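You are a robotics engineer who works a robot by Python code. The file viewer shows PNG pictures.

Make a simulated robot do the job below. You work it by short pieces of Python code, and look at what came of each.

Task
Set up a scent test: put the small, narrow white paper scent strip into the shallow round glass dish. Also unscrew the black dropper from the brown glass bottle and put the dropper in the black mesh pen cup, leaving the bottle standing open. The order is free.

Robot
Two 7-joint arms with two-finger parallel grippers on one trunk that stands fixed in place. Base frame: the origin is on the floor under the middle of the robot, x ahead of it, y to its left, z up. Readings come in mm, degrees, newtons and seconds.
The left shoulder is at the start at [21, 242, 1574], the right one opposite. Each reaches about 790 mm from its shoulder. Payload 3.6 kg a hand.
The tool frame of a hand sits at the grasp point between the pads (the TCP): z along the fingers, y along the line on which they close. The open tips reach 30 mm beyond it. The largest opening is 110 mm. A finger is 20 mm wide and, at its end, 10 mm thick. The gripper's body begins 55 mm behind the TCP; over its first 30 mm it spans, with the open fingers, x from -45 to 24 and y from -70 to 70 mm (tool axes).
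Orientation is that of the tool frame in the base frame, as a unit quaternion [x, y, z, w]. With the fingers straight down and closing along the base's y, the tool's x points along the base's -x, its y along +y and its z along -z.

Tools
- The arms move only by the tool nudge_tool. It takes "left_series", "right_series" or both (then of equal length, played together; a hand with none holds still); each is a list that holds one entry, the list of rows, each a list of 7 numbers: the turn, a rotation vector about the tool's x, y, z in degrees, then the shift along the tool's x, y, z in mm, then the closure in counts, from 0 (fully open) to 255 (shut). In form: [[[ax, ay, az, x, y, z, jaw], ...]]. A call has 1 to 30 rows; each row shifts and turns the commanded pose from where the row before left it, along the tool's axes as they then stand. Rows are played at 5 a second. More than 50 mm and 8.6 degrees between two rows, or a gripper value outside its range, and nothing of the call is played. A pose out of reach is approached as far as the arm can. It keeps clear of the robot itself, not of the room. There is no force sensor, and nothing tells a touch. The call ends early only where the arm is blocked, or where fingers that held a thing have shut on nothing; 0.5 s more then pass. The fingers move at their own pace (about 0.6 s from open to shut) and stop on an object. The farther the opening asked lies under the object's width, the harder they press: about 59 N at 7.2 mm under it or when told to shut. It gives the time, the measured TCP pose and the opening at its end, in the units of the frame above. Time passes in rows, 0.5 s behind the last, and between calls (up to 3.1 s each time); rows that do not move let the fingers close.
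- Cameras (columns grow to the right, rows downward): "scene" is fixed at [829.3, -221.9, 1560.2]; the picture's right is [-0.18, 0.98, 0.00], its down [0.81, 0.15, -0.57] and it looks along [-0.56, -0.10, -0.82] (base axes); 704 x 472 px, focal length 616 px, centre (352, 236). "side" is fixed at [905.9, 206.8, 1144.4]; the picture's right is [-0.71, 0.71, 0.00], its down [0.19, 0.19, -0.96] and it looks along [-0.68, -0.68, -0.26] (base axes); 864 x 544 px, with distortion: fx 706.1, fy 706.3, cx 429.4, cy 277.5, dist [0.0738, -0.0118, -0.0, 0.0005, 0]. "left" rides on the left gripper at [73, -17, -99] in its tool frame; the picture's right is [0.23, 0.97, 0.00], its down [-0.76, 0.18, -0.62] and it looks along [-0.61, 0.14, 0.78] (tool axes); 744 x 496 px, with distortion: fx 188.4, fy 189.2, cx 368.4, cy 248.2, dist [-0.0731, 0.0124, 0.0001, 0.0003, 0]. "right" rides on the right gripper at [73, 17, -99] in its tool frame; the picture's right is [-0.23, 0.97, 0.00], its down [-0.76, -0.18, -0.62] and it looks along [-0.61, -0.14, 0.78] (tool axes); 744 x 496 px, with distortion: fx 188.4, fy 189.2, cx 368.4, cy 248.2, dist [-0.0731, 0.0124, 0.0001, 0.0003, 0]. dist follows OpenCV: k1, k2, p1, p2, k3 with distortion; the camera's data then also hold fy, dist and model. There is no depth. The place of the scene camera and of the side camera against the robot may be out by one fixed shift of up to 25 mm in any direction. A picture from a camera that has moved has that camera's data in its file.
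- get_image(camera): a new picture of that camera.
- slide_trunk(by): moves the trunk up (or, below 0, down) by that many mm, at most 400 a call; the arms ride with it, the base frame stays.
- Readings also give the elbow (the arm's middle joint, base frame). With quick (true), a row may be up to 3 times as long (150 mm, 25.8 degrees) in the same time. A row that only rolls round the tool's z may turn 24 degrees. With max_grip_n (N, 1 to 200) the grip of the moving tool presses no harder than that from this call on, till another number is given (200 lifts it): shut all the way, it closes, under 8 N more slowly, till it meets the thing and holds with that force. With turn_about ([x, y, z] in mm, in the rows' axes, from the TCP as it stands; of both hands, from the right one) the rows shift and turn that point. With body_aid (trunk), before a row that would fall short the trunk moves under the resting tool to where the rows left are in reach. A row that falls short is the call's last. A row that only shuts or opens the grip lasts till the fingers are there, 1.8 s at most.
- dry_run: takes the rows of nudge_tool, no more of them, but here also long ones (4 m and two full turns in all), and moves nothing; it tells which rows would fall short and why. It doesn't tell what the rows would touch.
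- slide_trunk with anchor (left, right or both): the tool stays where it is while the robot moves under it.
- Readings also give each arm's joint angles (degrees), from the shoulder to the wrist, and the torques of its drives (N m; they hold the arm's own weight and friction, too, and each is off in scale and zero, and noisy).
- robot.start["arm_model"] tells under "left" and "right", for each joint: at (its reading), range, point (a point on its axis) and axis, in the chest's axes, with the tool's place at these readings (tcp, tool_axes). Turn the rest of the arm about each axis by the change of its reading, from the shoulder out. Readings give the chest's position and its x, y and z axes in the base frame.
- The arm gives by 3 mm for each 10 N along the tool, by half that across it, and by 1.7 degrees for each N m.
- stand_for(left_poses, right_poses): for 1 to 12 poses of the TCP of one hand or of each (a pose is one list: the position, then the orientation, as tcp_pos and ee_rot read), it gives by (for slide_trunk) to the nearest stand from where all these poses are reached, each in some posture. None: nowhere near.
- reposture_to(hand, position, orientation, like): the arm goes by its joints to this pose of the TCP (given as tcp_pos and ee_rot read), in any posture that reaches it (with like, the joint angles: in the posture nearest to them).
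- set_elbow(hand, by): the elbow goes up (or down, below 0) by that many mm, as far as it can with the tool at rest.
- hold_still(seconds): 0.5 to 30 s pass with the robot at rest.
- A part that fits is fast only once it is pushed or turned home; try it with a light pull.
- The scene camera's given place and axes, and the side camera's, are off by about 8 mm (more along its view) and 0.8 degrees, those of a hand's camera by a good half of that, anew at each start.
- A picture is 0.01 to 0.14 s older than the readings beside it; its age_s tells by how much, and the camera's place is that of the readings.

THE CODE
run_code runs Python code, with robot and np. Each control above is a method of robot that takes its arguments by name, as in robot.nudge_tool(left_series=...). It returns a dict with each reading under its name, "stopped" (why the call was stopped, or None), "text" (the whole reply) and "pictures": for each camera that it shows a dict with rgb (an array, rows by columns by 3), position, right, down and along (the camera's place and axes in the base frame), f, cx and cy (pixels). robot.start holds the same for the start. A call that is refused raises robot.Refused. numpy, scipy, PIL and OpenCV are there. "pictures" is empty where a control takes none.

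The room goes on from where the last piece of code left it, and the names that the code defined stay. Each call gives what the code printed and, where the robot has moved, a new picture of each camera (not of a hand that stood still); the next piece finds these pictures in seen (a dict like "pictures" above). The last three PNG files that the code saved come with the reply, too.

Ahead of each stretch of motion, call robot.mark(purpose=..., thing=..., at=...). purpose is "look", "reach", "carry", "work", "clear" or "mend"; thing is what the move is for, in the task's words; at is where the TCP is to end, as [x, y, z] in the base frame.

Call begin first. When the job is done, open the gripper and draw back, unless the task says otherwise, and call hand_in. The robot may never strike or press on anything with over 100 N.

Request:
begin()

```text
The code runs in /workdir/runs/start0.
time: 0.0
left_tcp_pos: [281.0, -49.3, 1102.3]
left_ee_rot: [0.001, 1.0, -0.001, 0.0]
left_width: 110.0
left_joint angles: [16.2, -4.7, -56.9, 85.2, 52.5, -121.0, 99.3]
left_joint torques: [10.04, -4.73, 1.07, 7.84, -0.03, -0.01, 0.15]
left_elbow: [122.3, 191.7, 1283.2]
right_tcp_pos: [316.7, -372.1, 1153.1]
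right_ee_rot: [0.0, 1.0, 0.0, -0.001]
right_width: 110.3
right_joint angles: [15.1, 64.5, -43.4, 108.7, 83.4, -89.7, 62.5]
right_joint torques: [8.08, 9.72, 6.43, 2.37, 0.12, 0.06, 0.16]
right_elbow: [78.9, -517.1, 1432.0]
trunk travel left (down, up): [-688.0, 76.0]
chest position: [0.2, -0.4, 1575.3]
chest axes: [[1.0, 0.0, -0.0017], [0.0, 1.0, 0.0002], [0.0017, -0.0002, 1.0]]
at 0 s; pictures: scene, right, left, side
```

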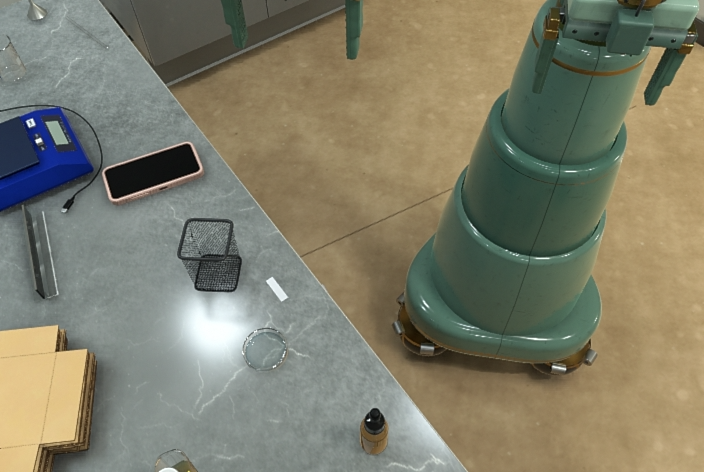

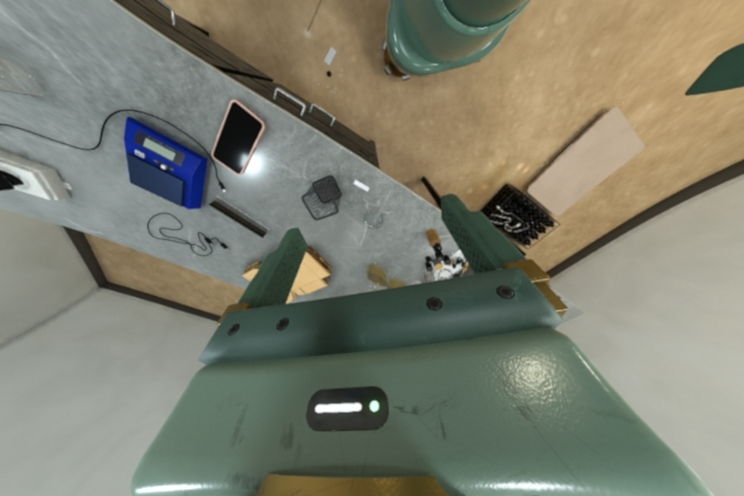

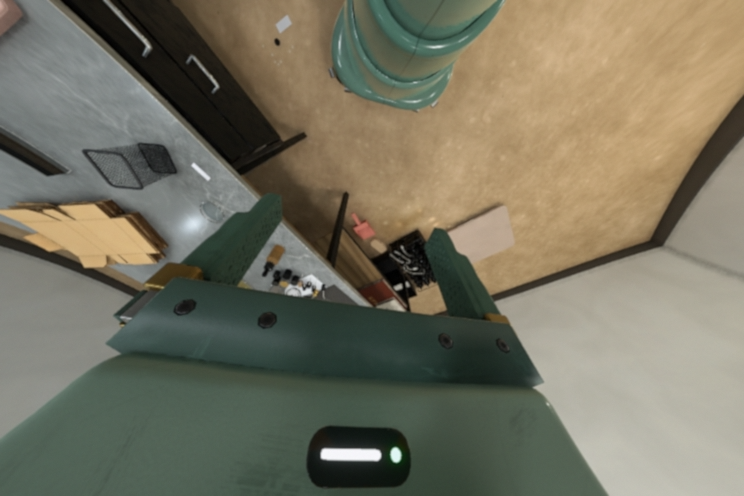

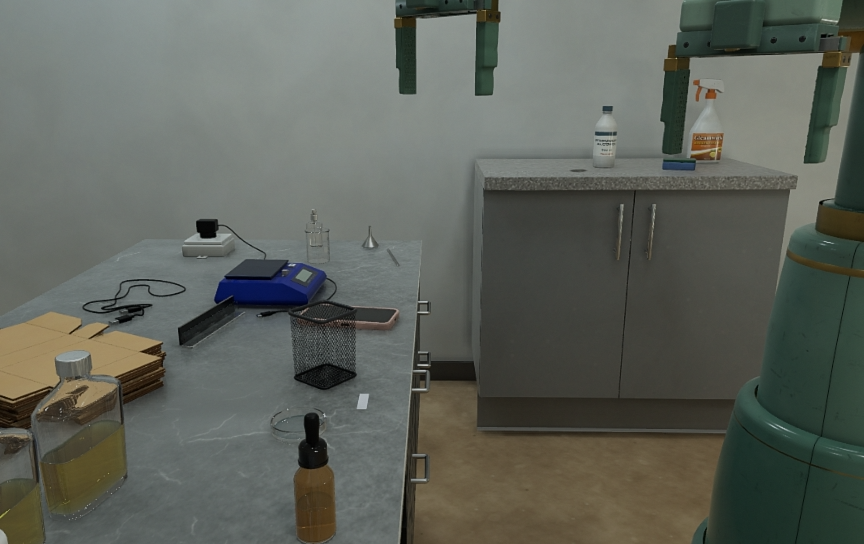

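```python
import cv2, json
from PIL import Image
S=robot.start
print(S.keys())
for k,v in S.items():
    if k not in('pictures','text'): print(k,v)
for c,p in S['pictures'].items():
    print(c,{k:(v if k!='rgb' else v.shape) for k,v in p.items()})
def crop(p,x0,y0,x1,y1,s,name):
    im=Image.fromarray(np.asarray(p['rgb']).astype(np.uint8)).crop((x0,y0,x1,y1)).resize((int((x1-x0)*s),int((y1-y0)*s)),Image.BICUBIC); im.save(name)
P=S['pictures']
crop(P['scene'],160,200,420,472,4,'a.png')
crop(P['side'],240,280,440,544,4,'b.png')
crop(P['left'],60,110,340,320,4,'c.png')
```

```text
dict_keys(['stopped', 'text', 'time', 'left_tcp_pos', 'left_ee_rot', 'left_width', 'left_joint angles', 'left_joint torques', 'left_elbow', 'right_tcp_pos', 'right_ee_rot', 'right_width', 'right_joint angles', 'right_joint torques', 'right_elbow', 'trunk travel left (down, up)', 'chest position', 'chest axes', 'pictures', 'arm_model'])
stopped None
time 0.0
left_tcp_pos [281.0, -49.3, 1102.3]
left_ee_rot [0.001, 1.0, -0.001, 0.0]
left_width 110.0
left_joint angles [16.2, -4.7, -56.9, 85.2, 52.5, -121.0, 99.3]
left_joint torques [10.04, -4.73, 1.07, 7.84, -0.03, -0.01, 0.15]
left_elbow [122.3, 191.7, 1283.2]
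right_tcp_pos [316.7, -372.1, 1153.1]
right_ee_rot [0.0, 1.0, 0.0, -0.001]
right_width 110.3
right_joint angles [15.1, 64.5, -43.4, 108.7, 83.4, -89.7, 62.5]
right_joint torques [8.08, 9.72, 6.43, 2.37, 0.12, 0.06, 0.16]
right_elbow [78.9, -517.1, 1432.0]
trunk travel left (down, up) [-688.0, 76.0]
chest position [0.2, -0.4, 1575.3]
chest axes [[1.0, 0.0, -0.0017], [0.0, 1.0, 0.0002], [0.0017, -0.0002, 1.0]]
arm_model {'left': {'at': [16.2, -4.66, -56.87, 85.16, 52.49, -120.95, 99.27], 'range': [[-66.0, 170.0], [-23.0, 147.0], [-147.0, 147.0], [2.0, 144.0], [-164.0, 164.0], [-164.0, 164.0], [-172.0, 172.0]], 'point': [[19.6, 174.0, 0.2], [19.6, 242.1, 0.2], [45.7, 234.4, -89.4], [121.2, 192.3, -292.0], [176.6, 114.7, -307.8], [279.9, -49.5, -281.0], [280.0, -49.5, -336.0]], 'axis': [[0.0, -1.0, 0.0002], [0.9602, 0.0001, 0.2792], [-0.2783, 0.0814, 0.957], [-0.8166, -0.5447, -0.1911], [-0.5274, 0.8386, -0.1366], [-0.8555, 0.1396, 0.4986], [-0.0018, 0.0001, 1.0]], 'slides': [False, False, False, False, False, False, False], 'tcp': [280.3, -49.5, -471.0], 'tool_axes': [[-1.0, 0.0, -0.0018], [0.0, 1.0, -0.0001], [0.0018, -0.0001, -1.0]]}, 'right': {'at': [15.05, 64.47, -43.37, 108.75, 83.38, -89.65, 62.48], 'range': [[-66.0, 170.0], [-23.0, 147.0], [-147.0, 147.0], [2.0, 144.0], [-164.0, 164.0], [-164.0, 164.0], [-172.0, 172.0]], 'point': [[19.6, -173.3, 0.3], [19.6, -241.4, 0.3], [30.1, -325.8, -38.6], [79.7, -514.3, -141.4], [162.9, -483.9, -180.1], [315.9, -372.2, -229.9], [316.0, -372.3, -284.9]], 'axis': [[0.0, -1.0, 0.0002], [-0.9656, -0.0001, -0.2599], [0.112, -0.9025, -0.4159], [0.4926, -0.3131, 0.812], [0.7813, 0.5702, -0.254], [0.7698, -0.3994, -0.498], [0.002, -0.0015, -1.0]], 'slides': [False, False, False, False, False, False, False], 'tcp': [316.3, -372.5, -419.9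], 'tool_axes': [[-1.0, -0.002, -0.002], [-0.002, 1.0, -0.0015], [0.002, -0.0015, -1.0]]}}
scene {'position': array([ 829.3, -221.9, 1560.2]), 'right': array([-0.1778,  0.9841,  0.    ]), 'down': array([ 0.81  ,  0.1463, -0.5679]), 'along': array([-0.5589, -0.101 , -0.8231]), 'f': 615.6, 'cx': 352.0, 'cy': 236.0, 'age_s': 0.044, 'rgb': (472, 704, 3)}
right {'position': array([ 241.8, -357.4, 1252.3]), 'right': array([ 2.251e-01,  9.743e-01, -5.000e-04]), 'down': array([ 0.7617, -0.1758,  0.6235]), 'along': array([ 0.6074, -0.1407, -0.7818]), 'f': 188.4, 'cx': 368.4, 'cy': 248.2, 'fy': 189.2, 'dist': array([-0.0731,  0.0124,  0.0001,  0.0003,  0.    ]), 'model': 'radial', 'age_s': 0.048, 'rgb': (496, 744, 3)}
left {'position': array([ 206.5,  -67.4, 1200.3]), 'right': array([-2.261e-01,  9.741e-01, -6.000e-04]), 'down': array([0.7621, 0.1773, 0.6227]), 'along': array([ 0.6067,  0.1403, -0.7825]), 'f': 188.4, 'cx': 368.4, 'cy': 248.2, 'fy': 189.2, 'dist': array([-0.0731,  0.0124,  0.0001,  0.0003,  0.    ]), 'model': 'radial', 'age_s': 0.04, 'rgb': (496, 744, 3)}
side {'position': array([ 905.9,  206.8, 1144.4]), 'right': array([-0.7083,  0.7059,  0.    ]), 'down': array([ 0.1862,  0.1868, -0.9646]), 'along': array([-0.6809, -0.6833, -0.2638]), 'f': 706.1, 'cx': 429.4, 'cy': 277.5, 'fy': 706.3, 'dist': array([ 0.0738, -0.0118, -0.    ,  0.0005,  0.    ]), 'model': 'radial', 'age_s': 0.044, 'rgb': (544, 864, 3)}
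at 0 s; pictures: a.png, b.png, c.png
```

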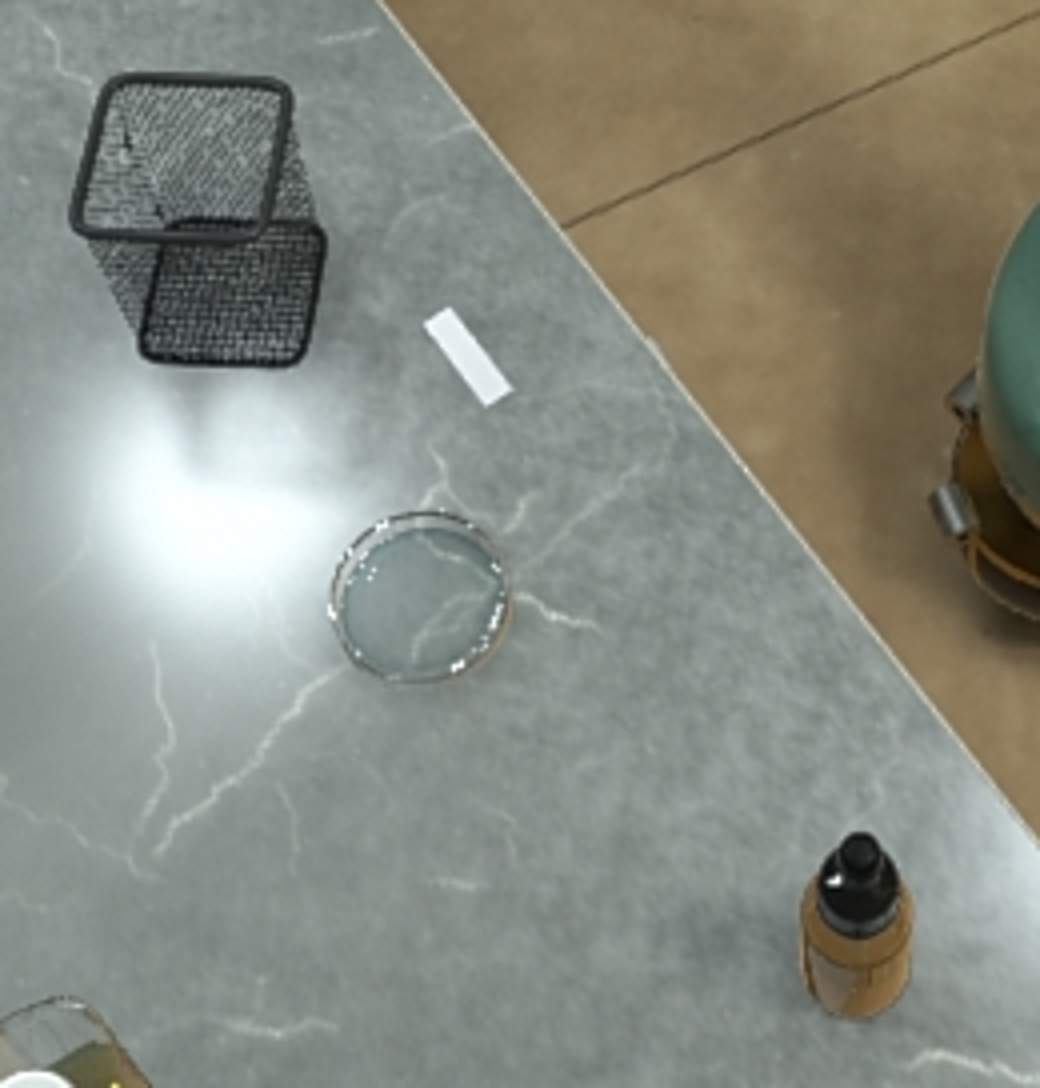

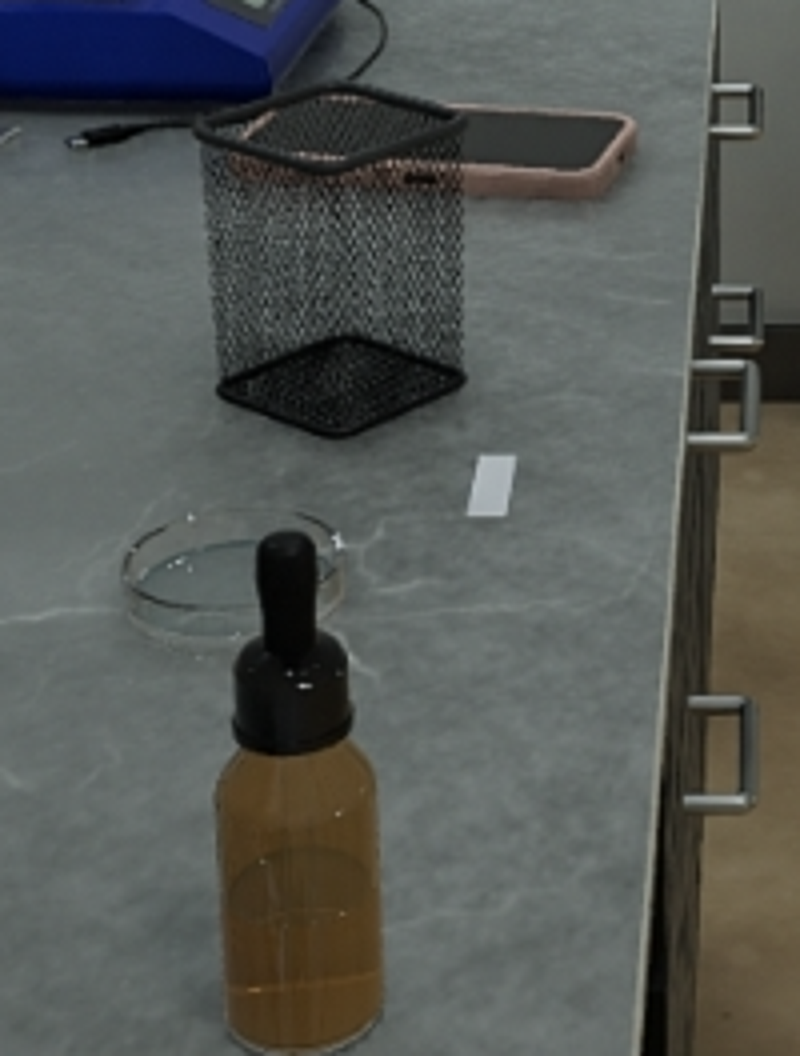

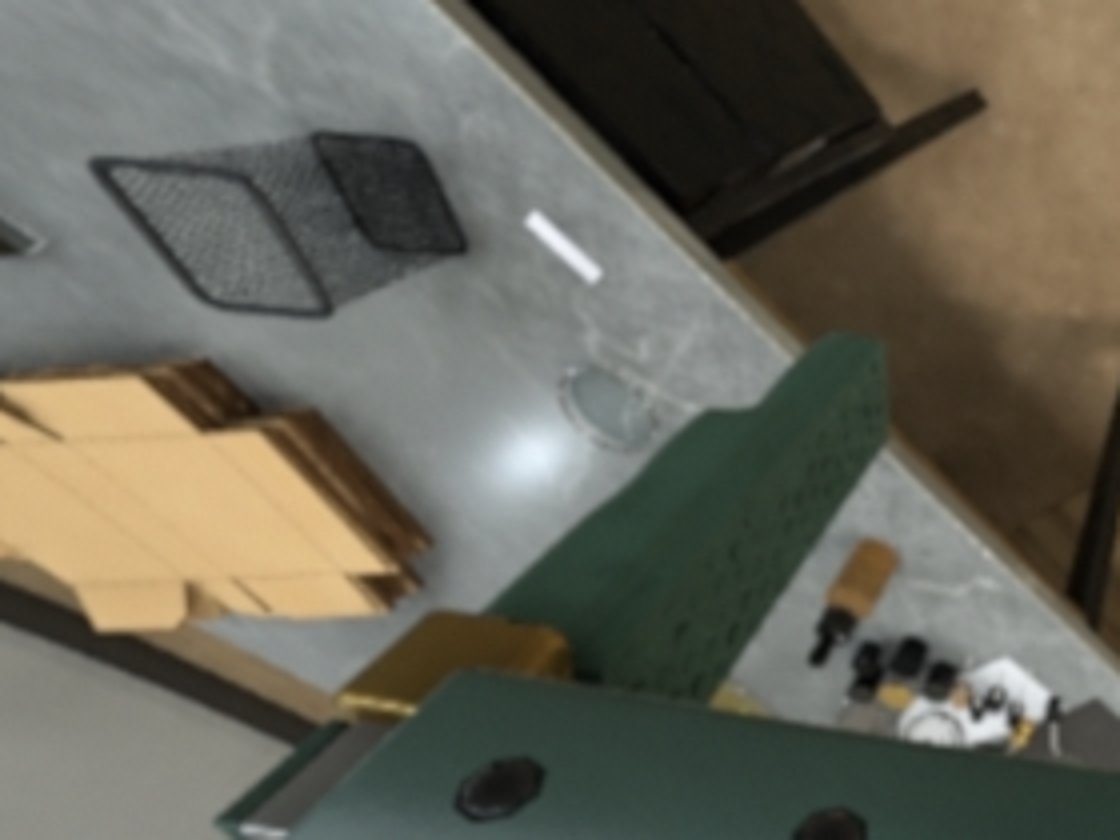

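```python
from scipy.spatial.transform import Rotation as Ro
from scipy.optimize import least_squares
def K(p): return np.array([[p['f'],0,p['cx']],[0,p.get('fy',p['f']),p['cy']],[0,0,1.]])
def D(p): return np.array(p.get('dist',np.zeros(5)),float)
def Rm(p):
    M=np.array([p['right'],p['down'],p['along']],float).T
    u,s,vt=np.linalg.svd(M); return u@vt
def ray(p,uv):
    n=cv2.undistortPointsIter(np.array([[uv]],float),K(p),D(p),None,None,(3,100,1e-10))[0,0]
    d=Rm(p)@np.array([n[0],n[1],1]); return np.array(p['position'],float),d/np.linalg.norm(d)
def proj(p,X):
    X=np.atleast_2d(np.array(X,float)); Y=(X-p['position'])@Rm(p)
    return cv2.projectPoints(Y,np.zeros(3),np.zeros(3),K(p),D(p))[0][:,0]
def tri(obs):
    A=np.zeros((3,3));b=np.zeros(3)
    for p,uv in obs:
        o,d=ray(p,uv);M=np.eye(3)-np.outer(d,d);A+=M;b+=M@o
    X=np.linalg.solve(A,b)
    return X.round(1),[np.round(proj(p,X)[0]-uv,1).tolist() for p,uv in obs]
def onz(p,uv,z):
    o,d=ray(p,uv);return o+d*(z-o[2])/d[2]
np.set_printoptions(suppress=True,precision=2,linewidth=160)
sc,sd,lf,rt=P['scene'],P['side'],P['left'],P['right']
print('strip',tri([(sc,(160+468/4,200+357/4)),(sd,(240+492/4,280+486/4))]))
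print('strip4',tri([(sc,(160+468/4,200+357/4)),(sd,(240+492/4,280+486/4)),(lf,(60+564/4,110+247/4)),(rt,(361.5,185.5))]))
print('strip hands',tri([(lf,(60+564/4,110+247/4)),(rt,(361.5,185.5))]))
print('bulb top',tri([(sc,(160+860/4,200+848/4)),(sd,(240+286/4,280+540/4))]))
print('dish',tri([(sc,(160+420/4,200+595/4)),(sd,(240+234/4,280+562/4))]))
print('cup top',tri([(sc,(160+183/4,200+157/4)),(sd,(240+331/4,280+126/4))]))
print('cup bot',tri([(sc,(160+233/4,200+292/4)),(sd,(240+341/4,280+385/4))]))
crop(sc,200,0,704,130,3,'a.png')
crop(sd,370,0,864,190,3,'b.png')
crop(rt,260,150,500,320,5,'c.png')
```

```text
strip (array([ 406.5, -409.7,  772.2]), [[0.4, -0.5], [-0.6, 0.3]])
strip4 (array([ 406.4, -412.7,  773.6]), [[-1.7, -1.3], [-2.2, -1.5], [2.2, 0.5], [0.5, -0.9]])
strip hands (array([ 405.5, -414.1,  778.2]), [[0.1, 0.6], [-0.2, -0.5]])
bulb top (array([ 599.7, -237.3,  882.6]), [[-0.0, 0.0], [0.0, -0.0]])
dish (array([ 506.5, -399.5,  786.4]), [[0.5, -0.7], [-1.0, 0.4]])
cup top (array([ 394.1, -503.5,  862. ]), [[1.0, -1.2], [-1.5, 0.6]])
cup bot (array([ 394.7, -502.2,  773.3]), [[0.7, -0.9], [-1.2, 0.5]])
at 0 s; pictures: a.png, b.png, c.png
```

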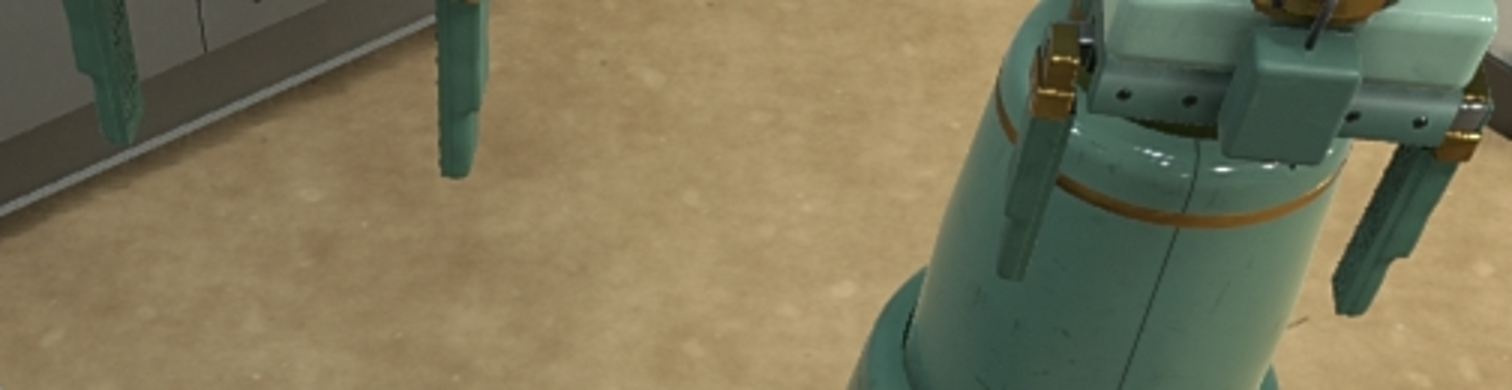

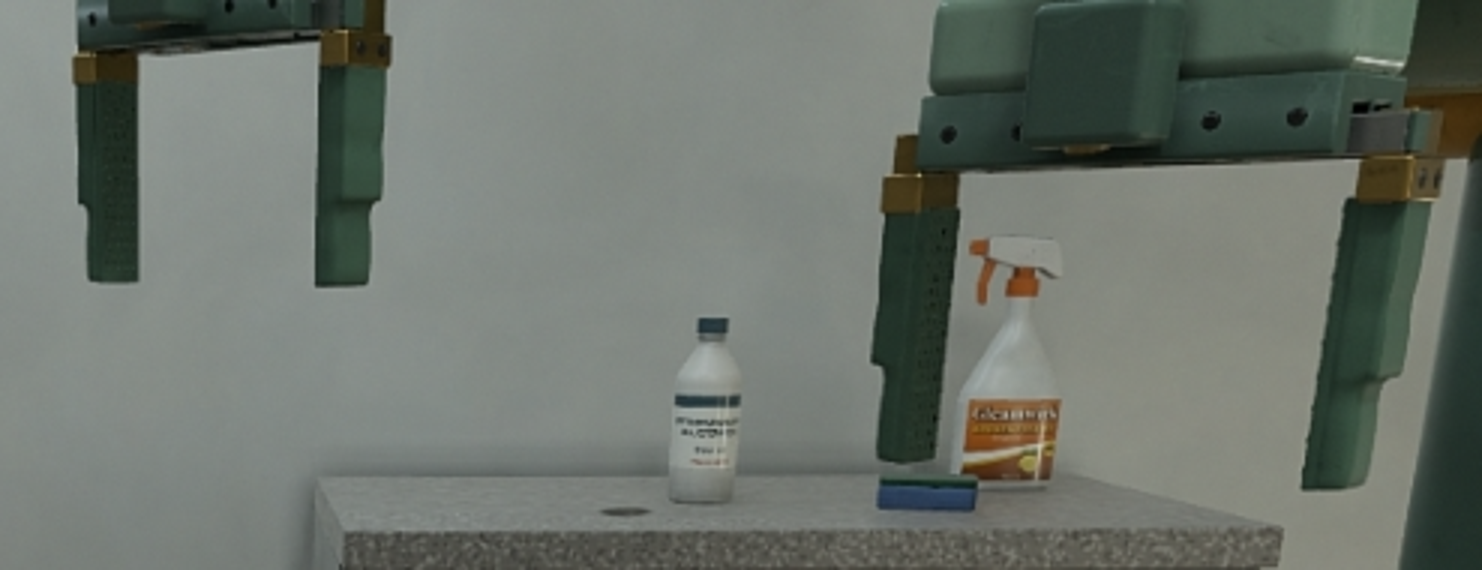

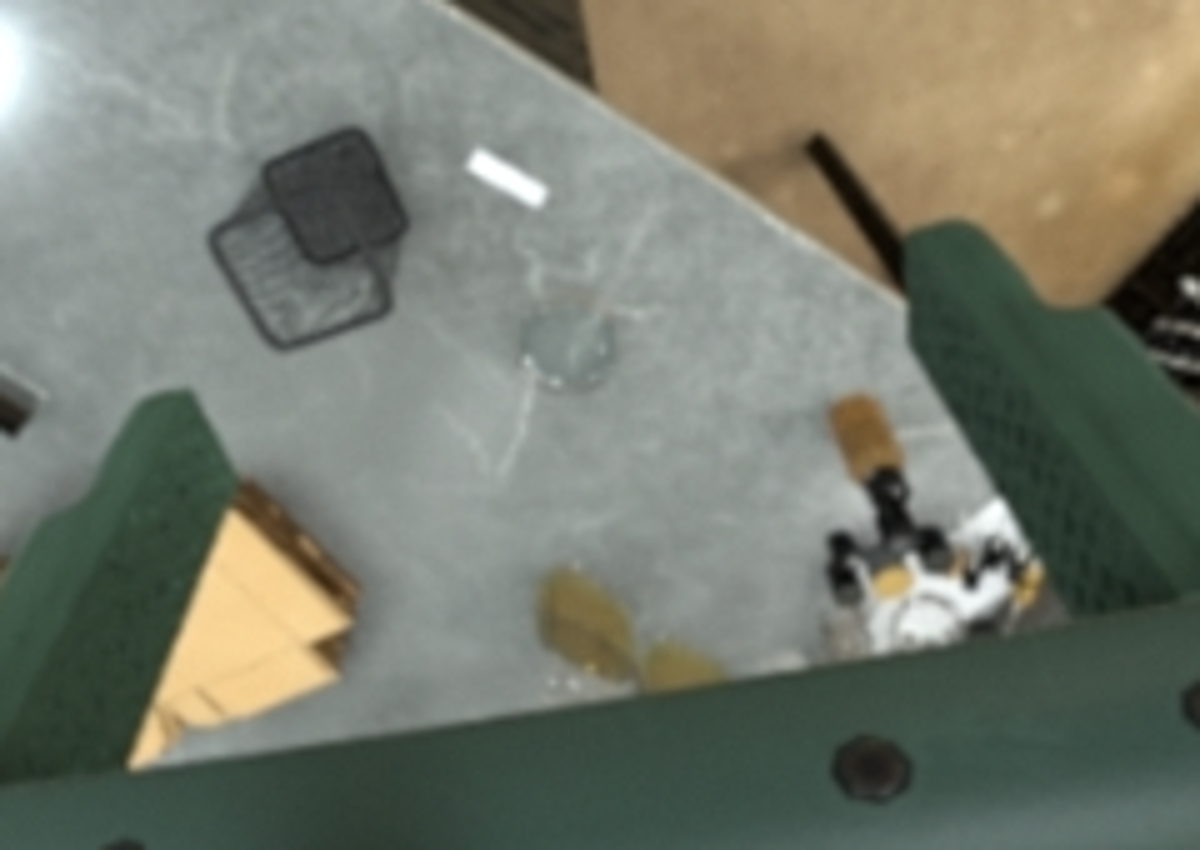

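```python
from PIL import ImageDraw
def pose(r,h): return np.array(r[h+'_tcp_pos'],float),Ro.from_quat(r[h+'_ee_rot']).as_matrix()
def tips(r,h,z=30):
    t,R=pose(r,h);w=r[h+'_width']/2
    return [np.array([t+R@np.array([x,s*(w+y),z]) for x,y in((-10,0),(10,0),(10,10),(-10,10))]) for s in(-1,1)]
def view(p,x0,y0,x1,y1,s,polys=(),pts=(),gain=1.0,grid=0):
    a=np.clip(np.asarray(p['rgb']).astype(float)*gain,0,255).astype(np.uint8)
    im=Image.fromarray(a).crop((x0,y0,x1,y1)).resize((int((x1-x0)*s),int((y1-y0)*s)),Image.BICUBIC);d=ImageDraw.Draw(im)
    f=lambda u:[((q[0]-x0+.5)*s,(q[1]-y0+.5)*s) for q in u]
    if grid:
        for x in range((x0//grid+1)*grid,x1,grid): d.line([((x-x0+.5)*s,0),((x-x0+.5)*s,8)],fill='yellow');d.text(((x-x0+.5)*s+2,8),str(x),fill='yellow')
        for y in range((y0//grid+1)*grid,y1,grid): d.line([(0,(y-y0+.5)*s),(8,(y-y0+.5)*s)],fill='yellow');d.text((10,(y-y0+.5)*s-4),str(y),fill='yellow')
    for X in polys:
        u=f(proj(p,X));d.line(u+[u[0]],fill='red')
    for X in pts:
        (u,v),=f(proj(p,X));d.ellipse([u-2,v-2,u+2,v+2],outline='cyan')
    return im
def tile(ims,name,cols=None):
    cols=cols or len(ims);w=max(i.width for i in ims);h=max(i.height for i in ims);n=(len(ims)+cols-1)//cols
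    o=Image.new('RGB',(w*cols,h*n))
    for k,i in enumerate(ims):o.paste(i,((k%cols)*w,(k//cols)*h))
    o.save(name)
def around(p,X,r,s,**k):
    u=proj(p,X)[0].round().astype(int);return view(p,u[0]-r,u[1]-r,u[0]+r,u[1]+r,s,**k)
T=tips(S,'right')+tips(S,'left')
tile([around(c,t.mean(0),24,8,polys=[t],grid=10,gain=1.4) for c in(sc,sd) for t in T],'a.png',4)
tile([around(c,t.mean(0),24,10,polys=[t],grid=10,gain=1.4) for c,t in zip((rt,rt,lf,lf),T)],'b.png',2)
tile([view(lf,255,235,355,315,8,grid=10),view(rt,400,215,500,295,8,grid=10)],'c.png')
print(tri([(lf,(60+930/4,110+730/4)),(rt,(260+925/5,150+620/5))]))
print(tri([(lf,(60+895/4,110+695/4)),(rt,(260+895/5,150+582/5))]))
for uv in[(170,92),(300,256),(466,470)]:print(onz(sc,uv,773))
for uv in[(85,500),(15,540)]:print(onz(sd,uv,773))
```

```text
(array([ 764.2, -204.1,  799.8]), [[-0.0, 0.3], [-0.1, -0.2]])
(array([ 712.8, -227.7,  808.6]), [[-0.0, 0.1], [-0.1, -0.1]])
[  35.78 -707.91  773.  ]
[ 345.18 -389.67  773.  ]
[ 614.19 -118.2   773.  ]
[ 716.99 -430.43  773.  ]
[ 778.26 -411.38  773.  ]
at 0 s; pictures: a.png, b.png, c.png
```

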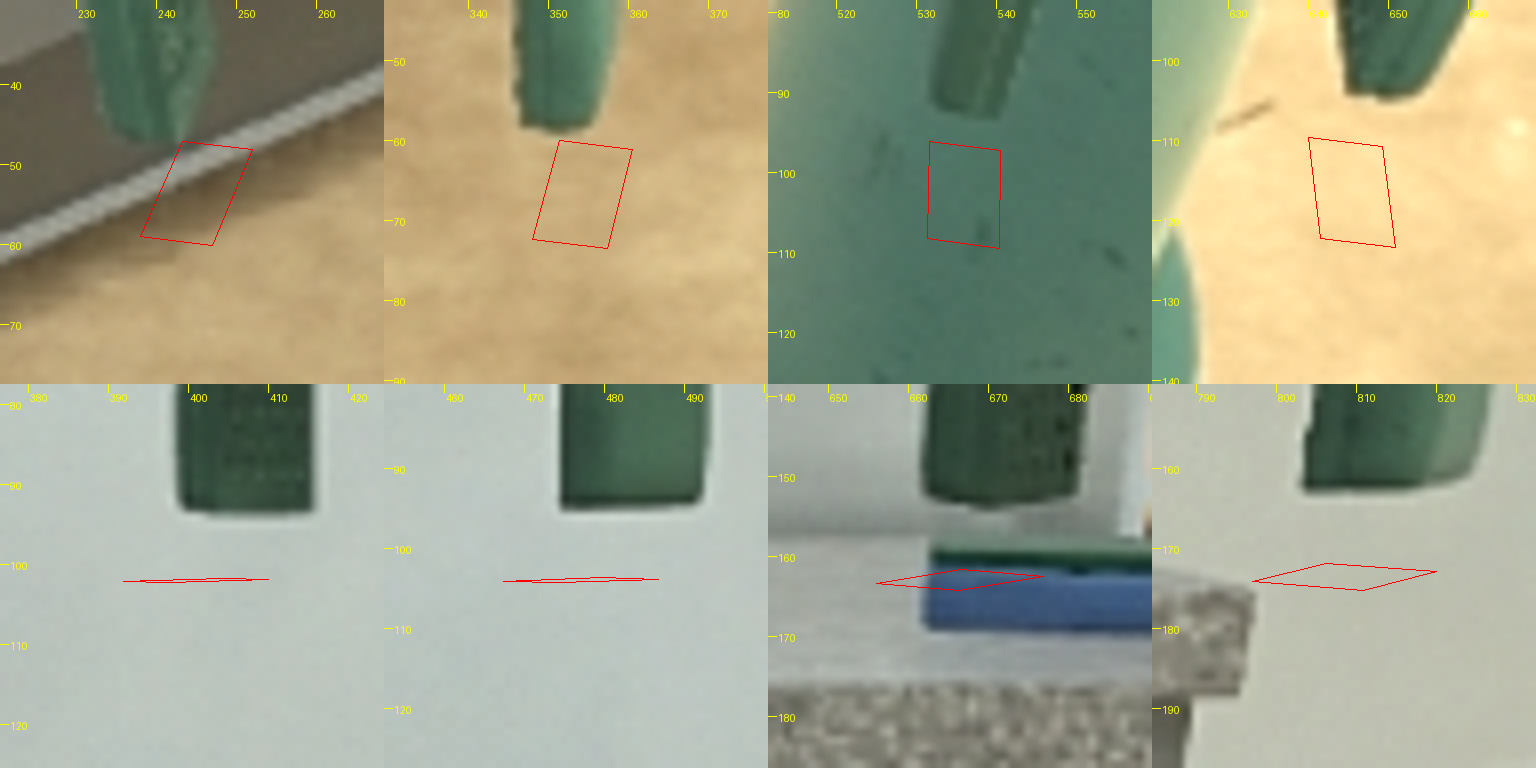

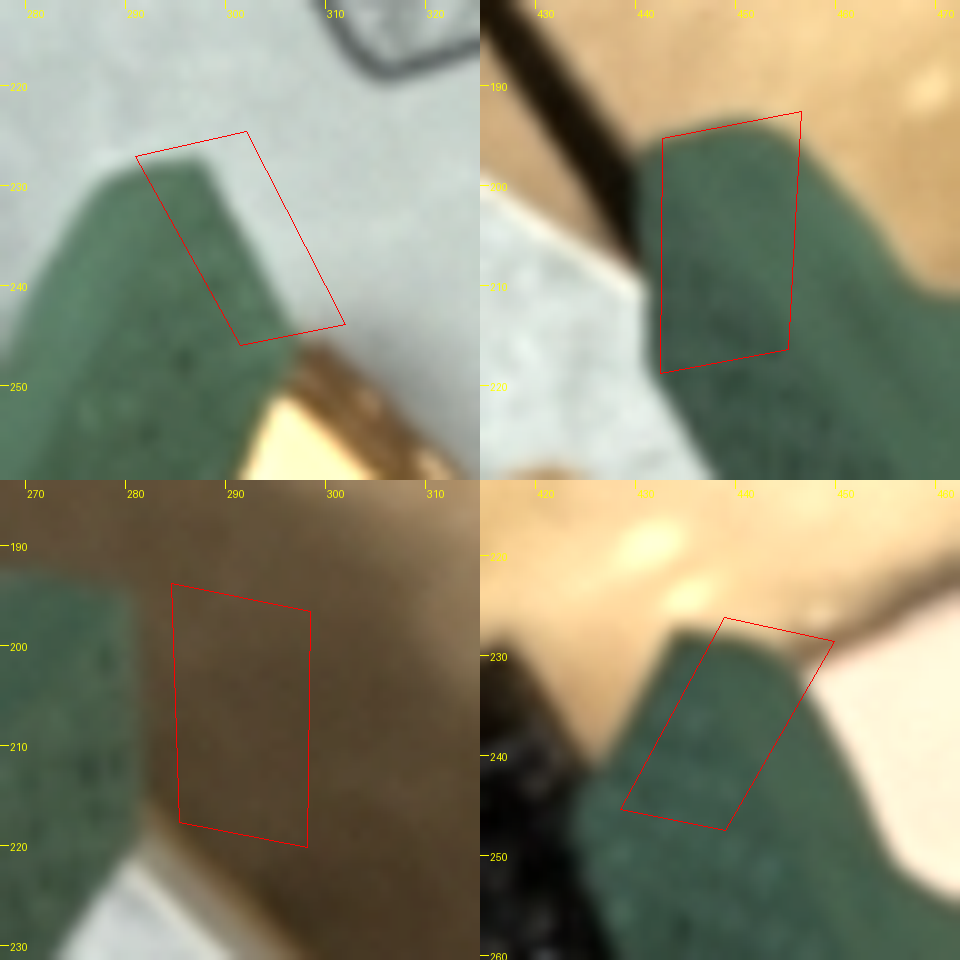

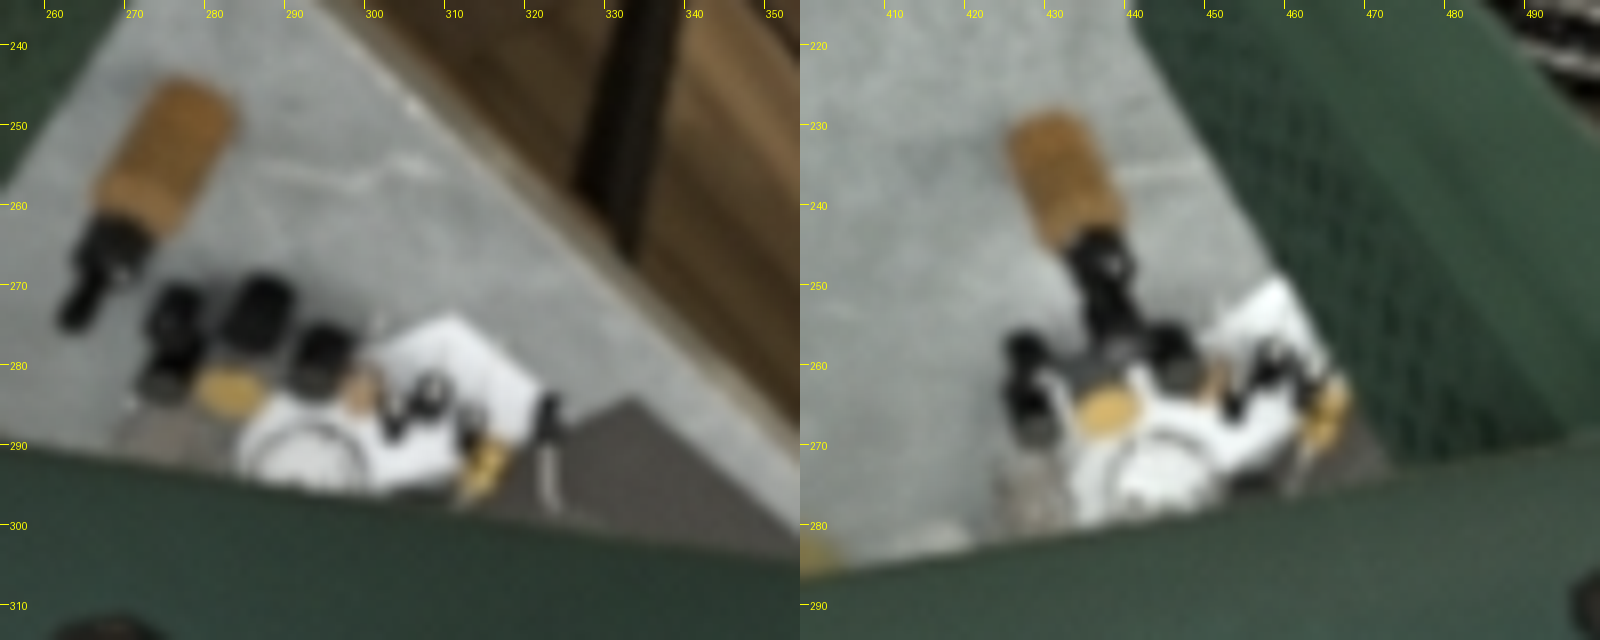

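```python
tile([view(sc,0,90,230,320,4,grid=20),view(sc,0,280,230,472,4,grid=20)],'a.png')
tile([view(rt,110,90,340,320,5,grid=20)],'b.png')
tile([view(sd,0,200,440,440,3.5,grid=20,gain=1.3)],'c.png')
def blob(p,uv,r=14,thr=None):
    a=np.asarray(p['rgb']).astype(float).mean(2);x,y=int(uv[0]),int(uv[1]);s=8
    c=cv2.resize(a[y-r:y+r+1,x-r:x+r+1],None,fx=s,fy=s,interpolation=cv2.INTER_CUBIC)
    thr=thr or (np.median(c)+np.percentile(c,99))/2
    n,l=cv2.connectedComponents((c>thr).astype(np.uint8));m=l==l[r*s+4,r*s+4]
    yy,xx=np.nonzero(m);return np.c_[(xx+.5)/s-.5+x-r,(yy+.5)/s-.5+y-r]
for p,uv in((sc,(277,289)),(sd,(363,401)),(lf,(201,172)),(rt,(361,185))):
    b=blob(p,uv,18);W=np.array([onz(p,u,774) for u in b[::5]])[:,:2]
    print(b.mean(0),cv2.minAreaRect(W.astype(np.float32)))
```

```text
[276.47 288.7 ] ((407.28131103515625, -410.77398681640625), (43.47726058959961, 12.063156127929688), 46.89896774291992)
[362.52 401.  ] ((406.7677307128906, -408.8186950683594), (42.77187728881836, 11.87458610534668), 46.032615661621094)
[200.32 171.23] ((405.6520690917969, -418.4569091796875), (42.647499084472656, 12.825453758239746), 46.15415954589844)
[360.98 185.18] ((407.49017333984375, -415.219482421875), (42.66344451904297, 12.735644340515137), 46.093379974365234)
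at 0 s; pictures: a.png, b.png, c.png
```

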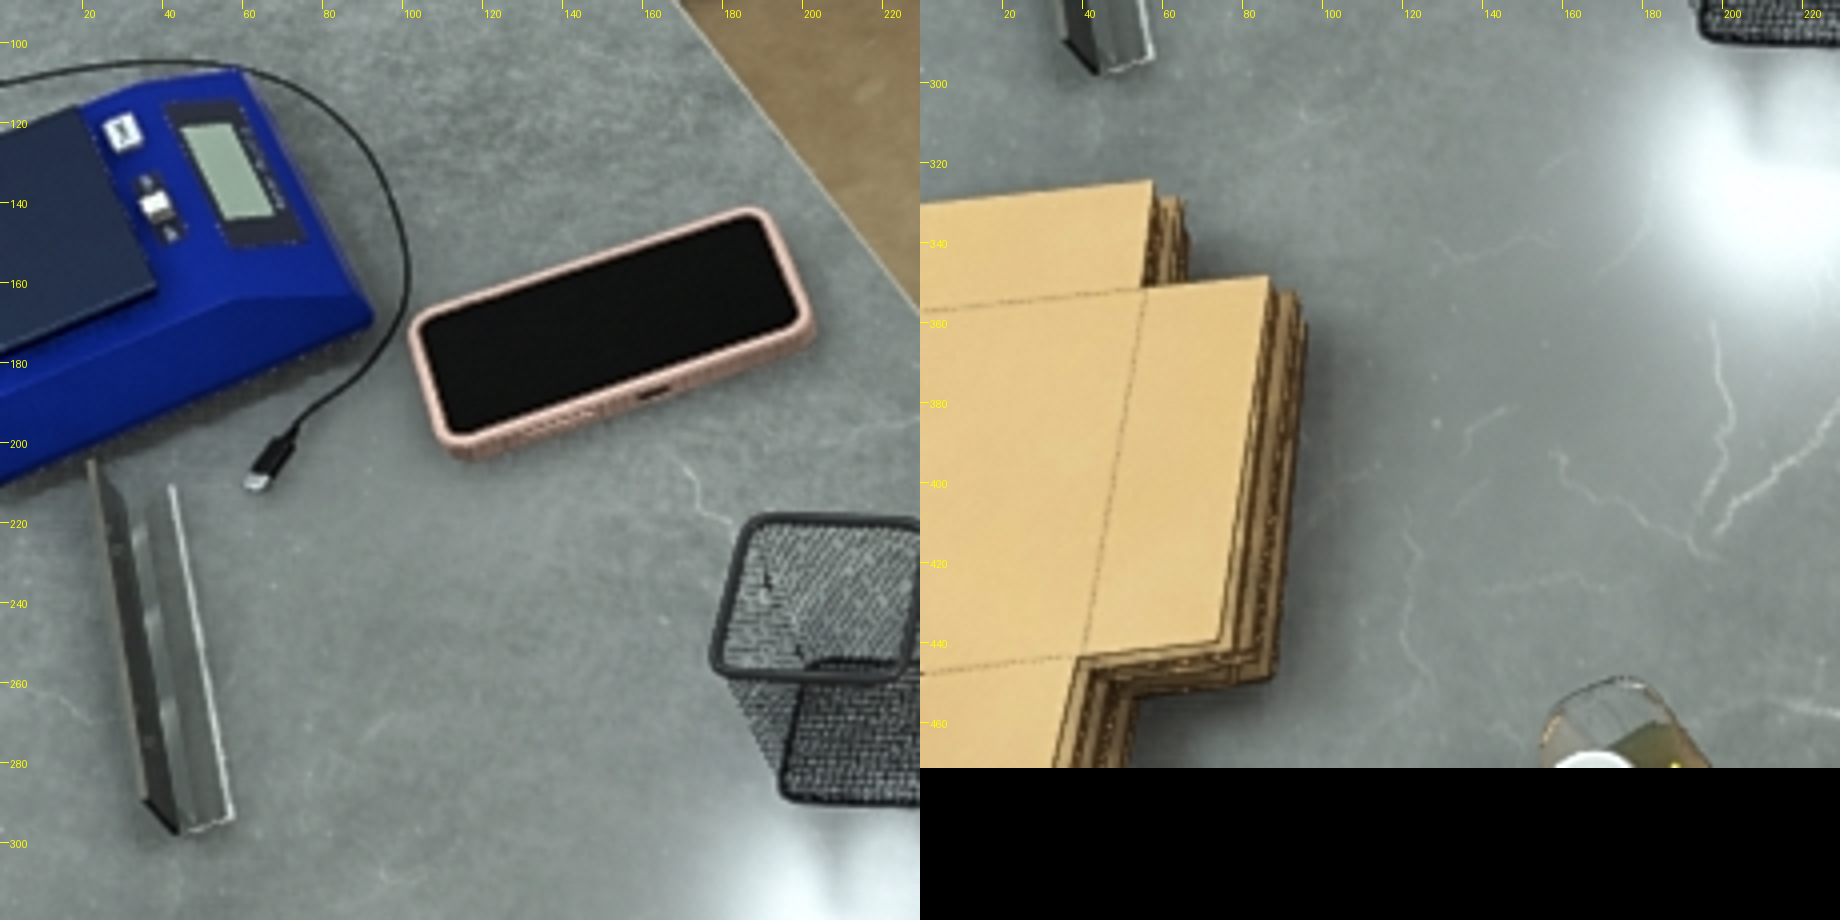

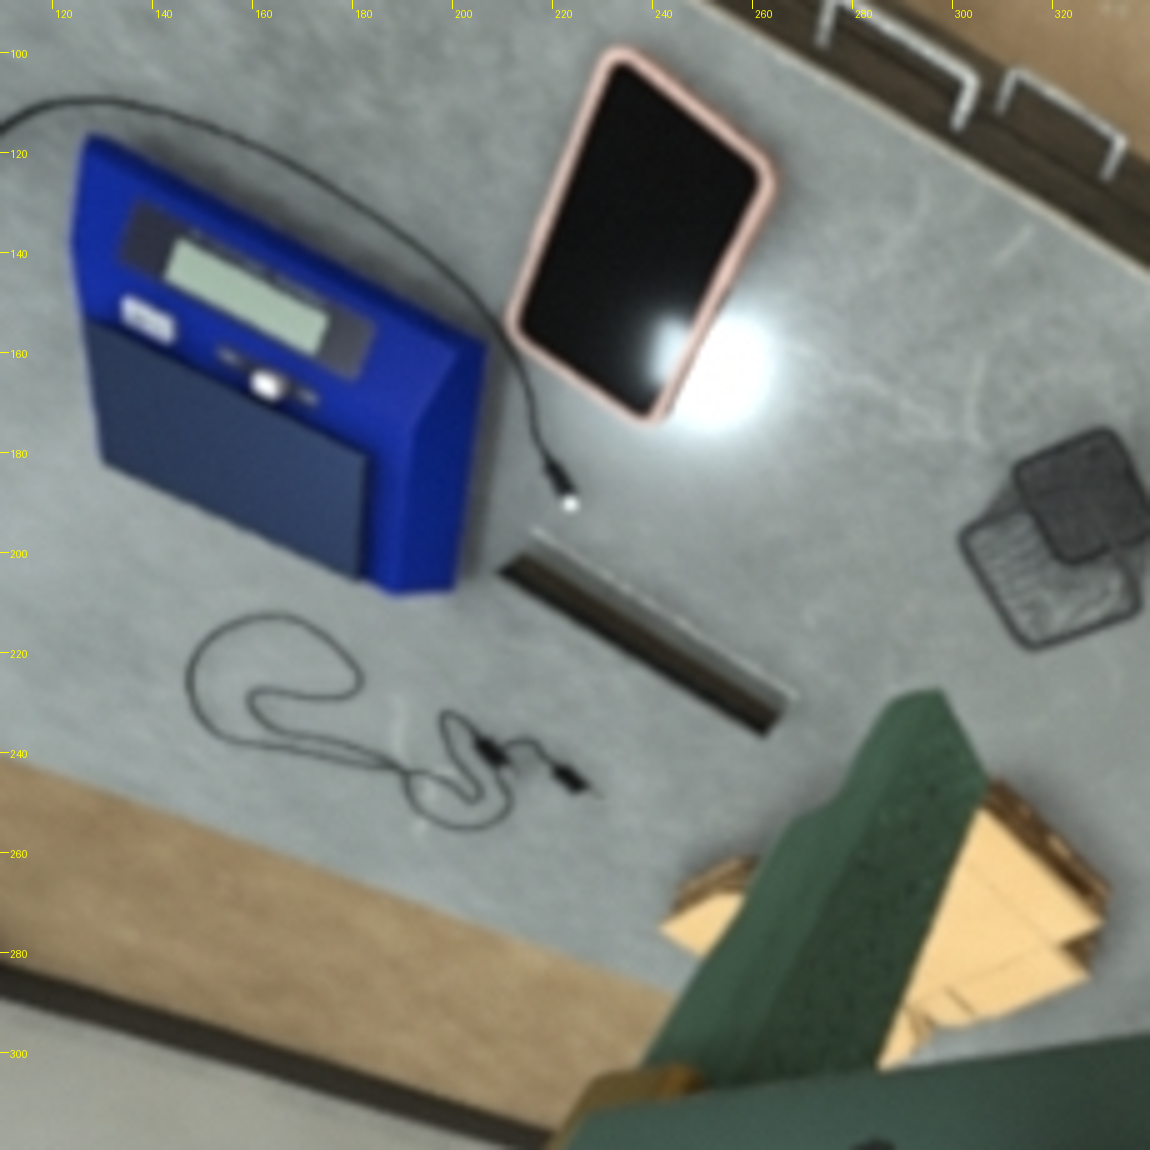

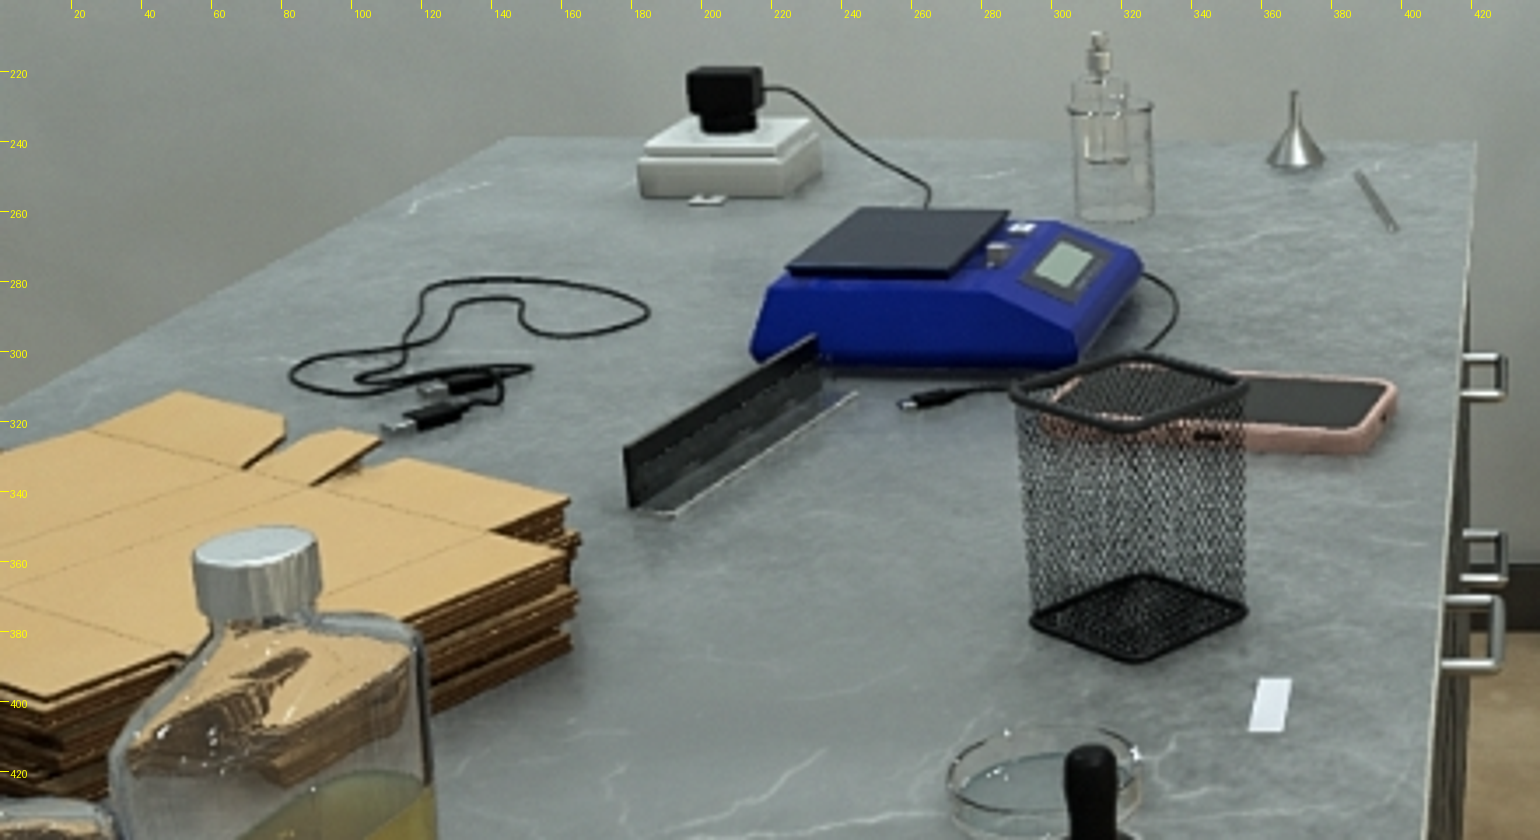

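```python
def px(x0,y0,s,u,v): return (x0+u/s-.5,y0+v/s-.5)
OBS=[] # (camname,pic,landmark or xyz,uv,sigma)
def add(c,p,l,uv,s=.6): OBS.append((c,p,l,np.array(uv,float),s))
# known finger corners
for t,uv in zip(T,[(242.5,47.5),(346.3,58.3),(540.3,93.2),(644.6,104.2)]): add('scene',sc,t[0],uv,.8)
for X,uv in zip([T[0][1],T[1][0],T[2][1],T[3][0]],[(415.7,93.4),(474.4,95),(681.2,152.2),(803.2,163)]): add('side',sd,X,uv,.8)
for X,uv in zip([T[0][1],T[0][0],T[1][1],T[1][0]],[(297.8,226.8),(307.3,245.5),(440.2,196),(441,218.7)]): add('right',rt,X,uv,1)
for X,uv in zip([T[2][1],T[2][0],T[3][1],T[3][0]],[(280.8,194.5),(281.7,218.5),(434,226.8),(423.8,245)]): add('left',lf,X,uv,1)
for c,p,uv in(('scene',sc,(276.47,288.7)),('side',sd,(362.52,401)),('left',lf,(200.32,171.23)),('right',rt,(360.98,185.18))): add(c,p,'strip',uv,.25)
A=lambda u,v:px(0,90,4,u,v);A2=lambda u,v:px(0,280,4,u-920,v);B=lambda u,v:px(110,90,5,u,v);C=lambda u,v:px(0,200,3.5,u,v);L=lambda u,v:px(60,110,4,u,v)
for n,a,b,c in[('lcd',A(227,171),B(246,296),C(1062,265)),('knob',A(155,201),B(264,384),C(998,246)),('usb',A(257,482),B(570,503),C(906,404)),('rail1',A(91,459),B(498,573),C(815,334)),('rail2',A(143,797),B(767,738),C(625,448)),('plate',A(156,286),B(366,455),C(949,271))]:
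    add('scene',sc,n,a);add('right',rt,n,b);add('side',sd,n,c)
add('scene',sc,'cb1',A2(1153,180));add('side',sd,'cb1',C(570,497));add('left',lf,'cb1',L(143,373))
add('scene',sc,'cb2',A2(1269,276));add('side',sd,'cb2',C(565,551));add('left',lf,'cb2',L(263,428))
add('scene',sc,'cupT',px(160,200,4,183,157));add('side',sd,'cupT',px(240,280,4,331,126));add('left',lf,'cupT',L(225,243),1.5)
add('scene',sc,'bulb',px(160,200,4,860,851));add('side',sd,'bulb',px(240,280,4,286,552),1);add('left',lf,'bulb',(263.6,273.8))
def fix(p,d):
    q=dict(p);R=Rm(p);q['position']=np.array(p['position'])+R@d[3:];R2=R@Ro.from_rotvec(np.radians(d[:3])).as_matrix()
    q['right'],q['down'],q['along']=R2.T;return q
CN=['scene','side','left','right']
def BA(verbose=True):
    global CAL,LM
    names=sorted({o[2] for o in OBS if isinstance(o[2],str)})
    x0=np.r_[np.zeros(27),np.concatenate([tri([(o[1],o[3]) for o in OBS if isinstance(o[2],str) and o[2]==n])[0] for n in names])]
    def res(x):
        r=[]
        for c,p,l,uv,s in OBS:
            i=CN.index(c);X=x[27+3*names.index(l):][:3] if isinstance(l,str) else l
            r+=list((proj(fix(p,x[6*i:6*i+6]),X)[0]-uv)/s)
        for i,c in enumerate(CN):
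            d=x[6*i:6*i+6]
            if i<2: r+=list(d[:3]/.6)+list((d[3:]-Rm(P[c]).T@x[24:27])/np.array([8,8,12]))
            else: r+=list(d[:3]/.4)+list(d[3:]/3.5)
        return np.r_[r,x[24:27]/12]
    s=least_squares(res,x0,loss='soft_l1',f_scale=2);x=s.x;cov=np.linalg.inv(s.jac.T@s.jac);sg=np.sqrt(np.diag(cov))
    CAL={c:x[6*i:6*i+6] for i,c in enumerate(CN)};LM={n:x[27+3*i:30+3*i] for i,n in enumerate(names)}
    if verbose:
        for c in CN:print(c,CAL[c])
        for i,n in enumerate(names):print(n,LM[n],sg[27+3*i:30+3*i])
        r=s.fun[:2*len(OBS)].reshape(-1,2);print('rms',np.sqrt((r**2).mean()),[(k,OBS[k][0],OBS[k][2] if isinstance(OBS[k][2],str) else 'tip',r[k].round(1)) for k in range(len(OBS)) if abs(r[k]).max()>2])
BA()
def cal(c,p): return fix(p,CAL[c])
def Rdown(a): # tool x points to azimuth 180+a
    return Ro.from_euler('z',a,degrees=True).as_matrix()@np.diag([-1.,1,-1])
def Rside(az,tilt): # fingers toward azimuth az, tilted down, camera up
    a,t=np.radians([az,tilt]);z=np.array([np.cos(a)*np.cos(t),np.sin(a)*np.cos(t),-np.sin(t)]);x=np.array([np.cos(a)*np.sin(t),np.sin(a)*np.sin(t),np.cos(t)])
    return np.c_[x,np.cross(z,x),z]
def P7(t,R): return [float(v) for v in t]+[float(v) for v in Ro.from_matrix(R).as_quat()]
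flip=np.diag([-1.,-1,1])
RP=[P7([406,-413,805],Rdown(46)),P7([506,-400,810],Rdown(46)),P7([600,-240,880],Rdown(0)),P7([600,-240,980],Rdown(90)),P7([395,-503,990],Rdown(90))]
print(robot.stand_for(right_poses=RP)['text'])
print(robot.stand_for(right_poses=RP[:2])['text'])
for tilt in(5,15,30,45):
  for nm,F in(('up',np.eye(3)),('down',flip)):
    print(tilt,nm,robot.stand_for(left_poses=[P7([590,-230,815],Rside(-45,tilt)@F)],right_poses=RP[2:3])['text'])
```

```text
scene [-0.04  0.01  0.88 -0.66 12.03 10.21]
side [ 0.12  0.07 -0.36 -6.7  12.8  -3.73]
left [-0.32 -0.06  0.05  8.19 -1.59 10.69]
right [ 0.05  0.08  0.44  2.44 -1.    1.99]
bulb [ 605.53 -240.64  867.15] [1.32 1.08 1.67]
cb1 [ 532.84 -680.7   797.6 ] [1.95 2.27 2.  ]
cb2 [ 559.65 -627.33  798.18] [1.87 2.01 1.94]
cupT [ 400.09 -503.71  852.23] [1.62 1.54 1.48]
knob [ 230.14 -847.64  812.07] [2.6  4.19 2.75]
lcd [ 196.91 -838.57  797.29] [2.74 4.27 2.93]
plate [ 271.73 -827.97  810.17] [2.42 3.86 2.56]
rail1 [ 346.84 -826.22  793.46] [2.33 3.71 2.47]
rail2 [ 482.83 -740.27  790.88] [2.05 2.77 2.11]
strip [ 411.71 -411.58  761.32] [1.55 1.16 1.28]
usb [ 328.55 -778.92  765.57] [2.32 3.43 2.51]
rms 0.5798108083177796 []
by: -600.0
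by: -400.0
5 up by: -600.0
5 down by: -600.0
15 up by: -600.0
15 down by: -600.0
30 up by: -600.0
30 down by: -600.0
45 up by: -600.0
45 down by: -600.0
at 0 s; pictures: scene, side
```

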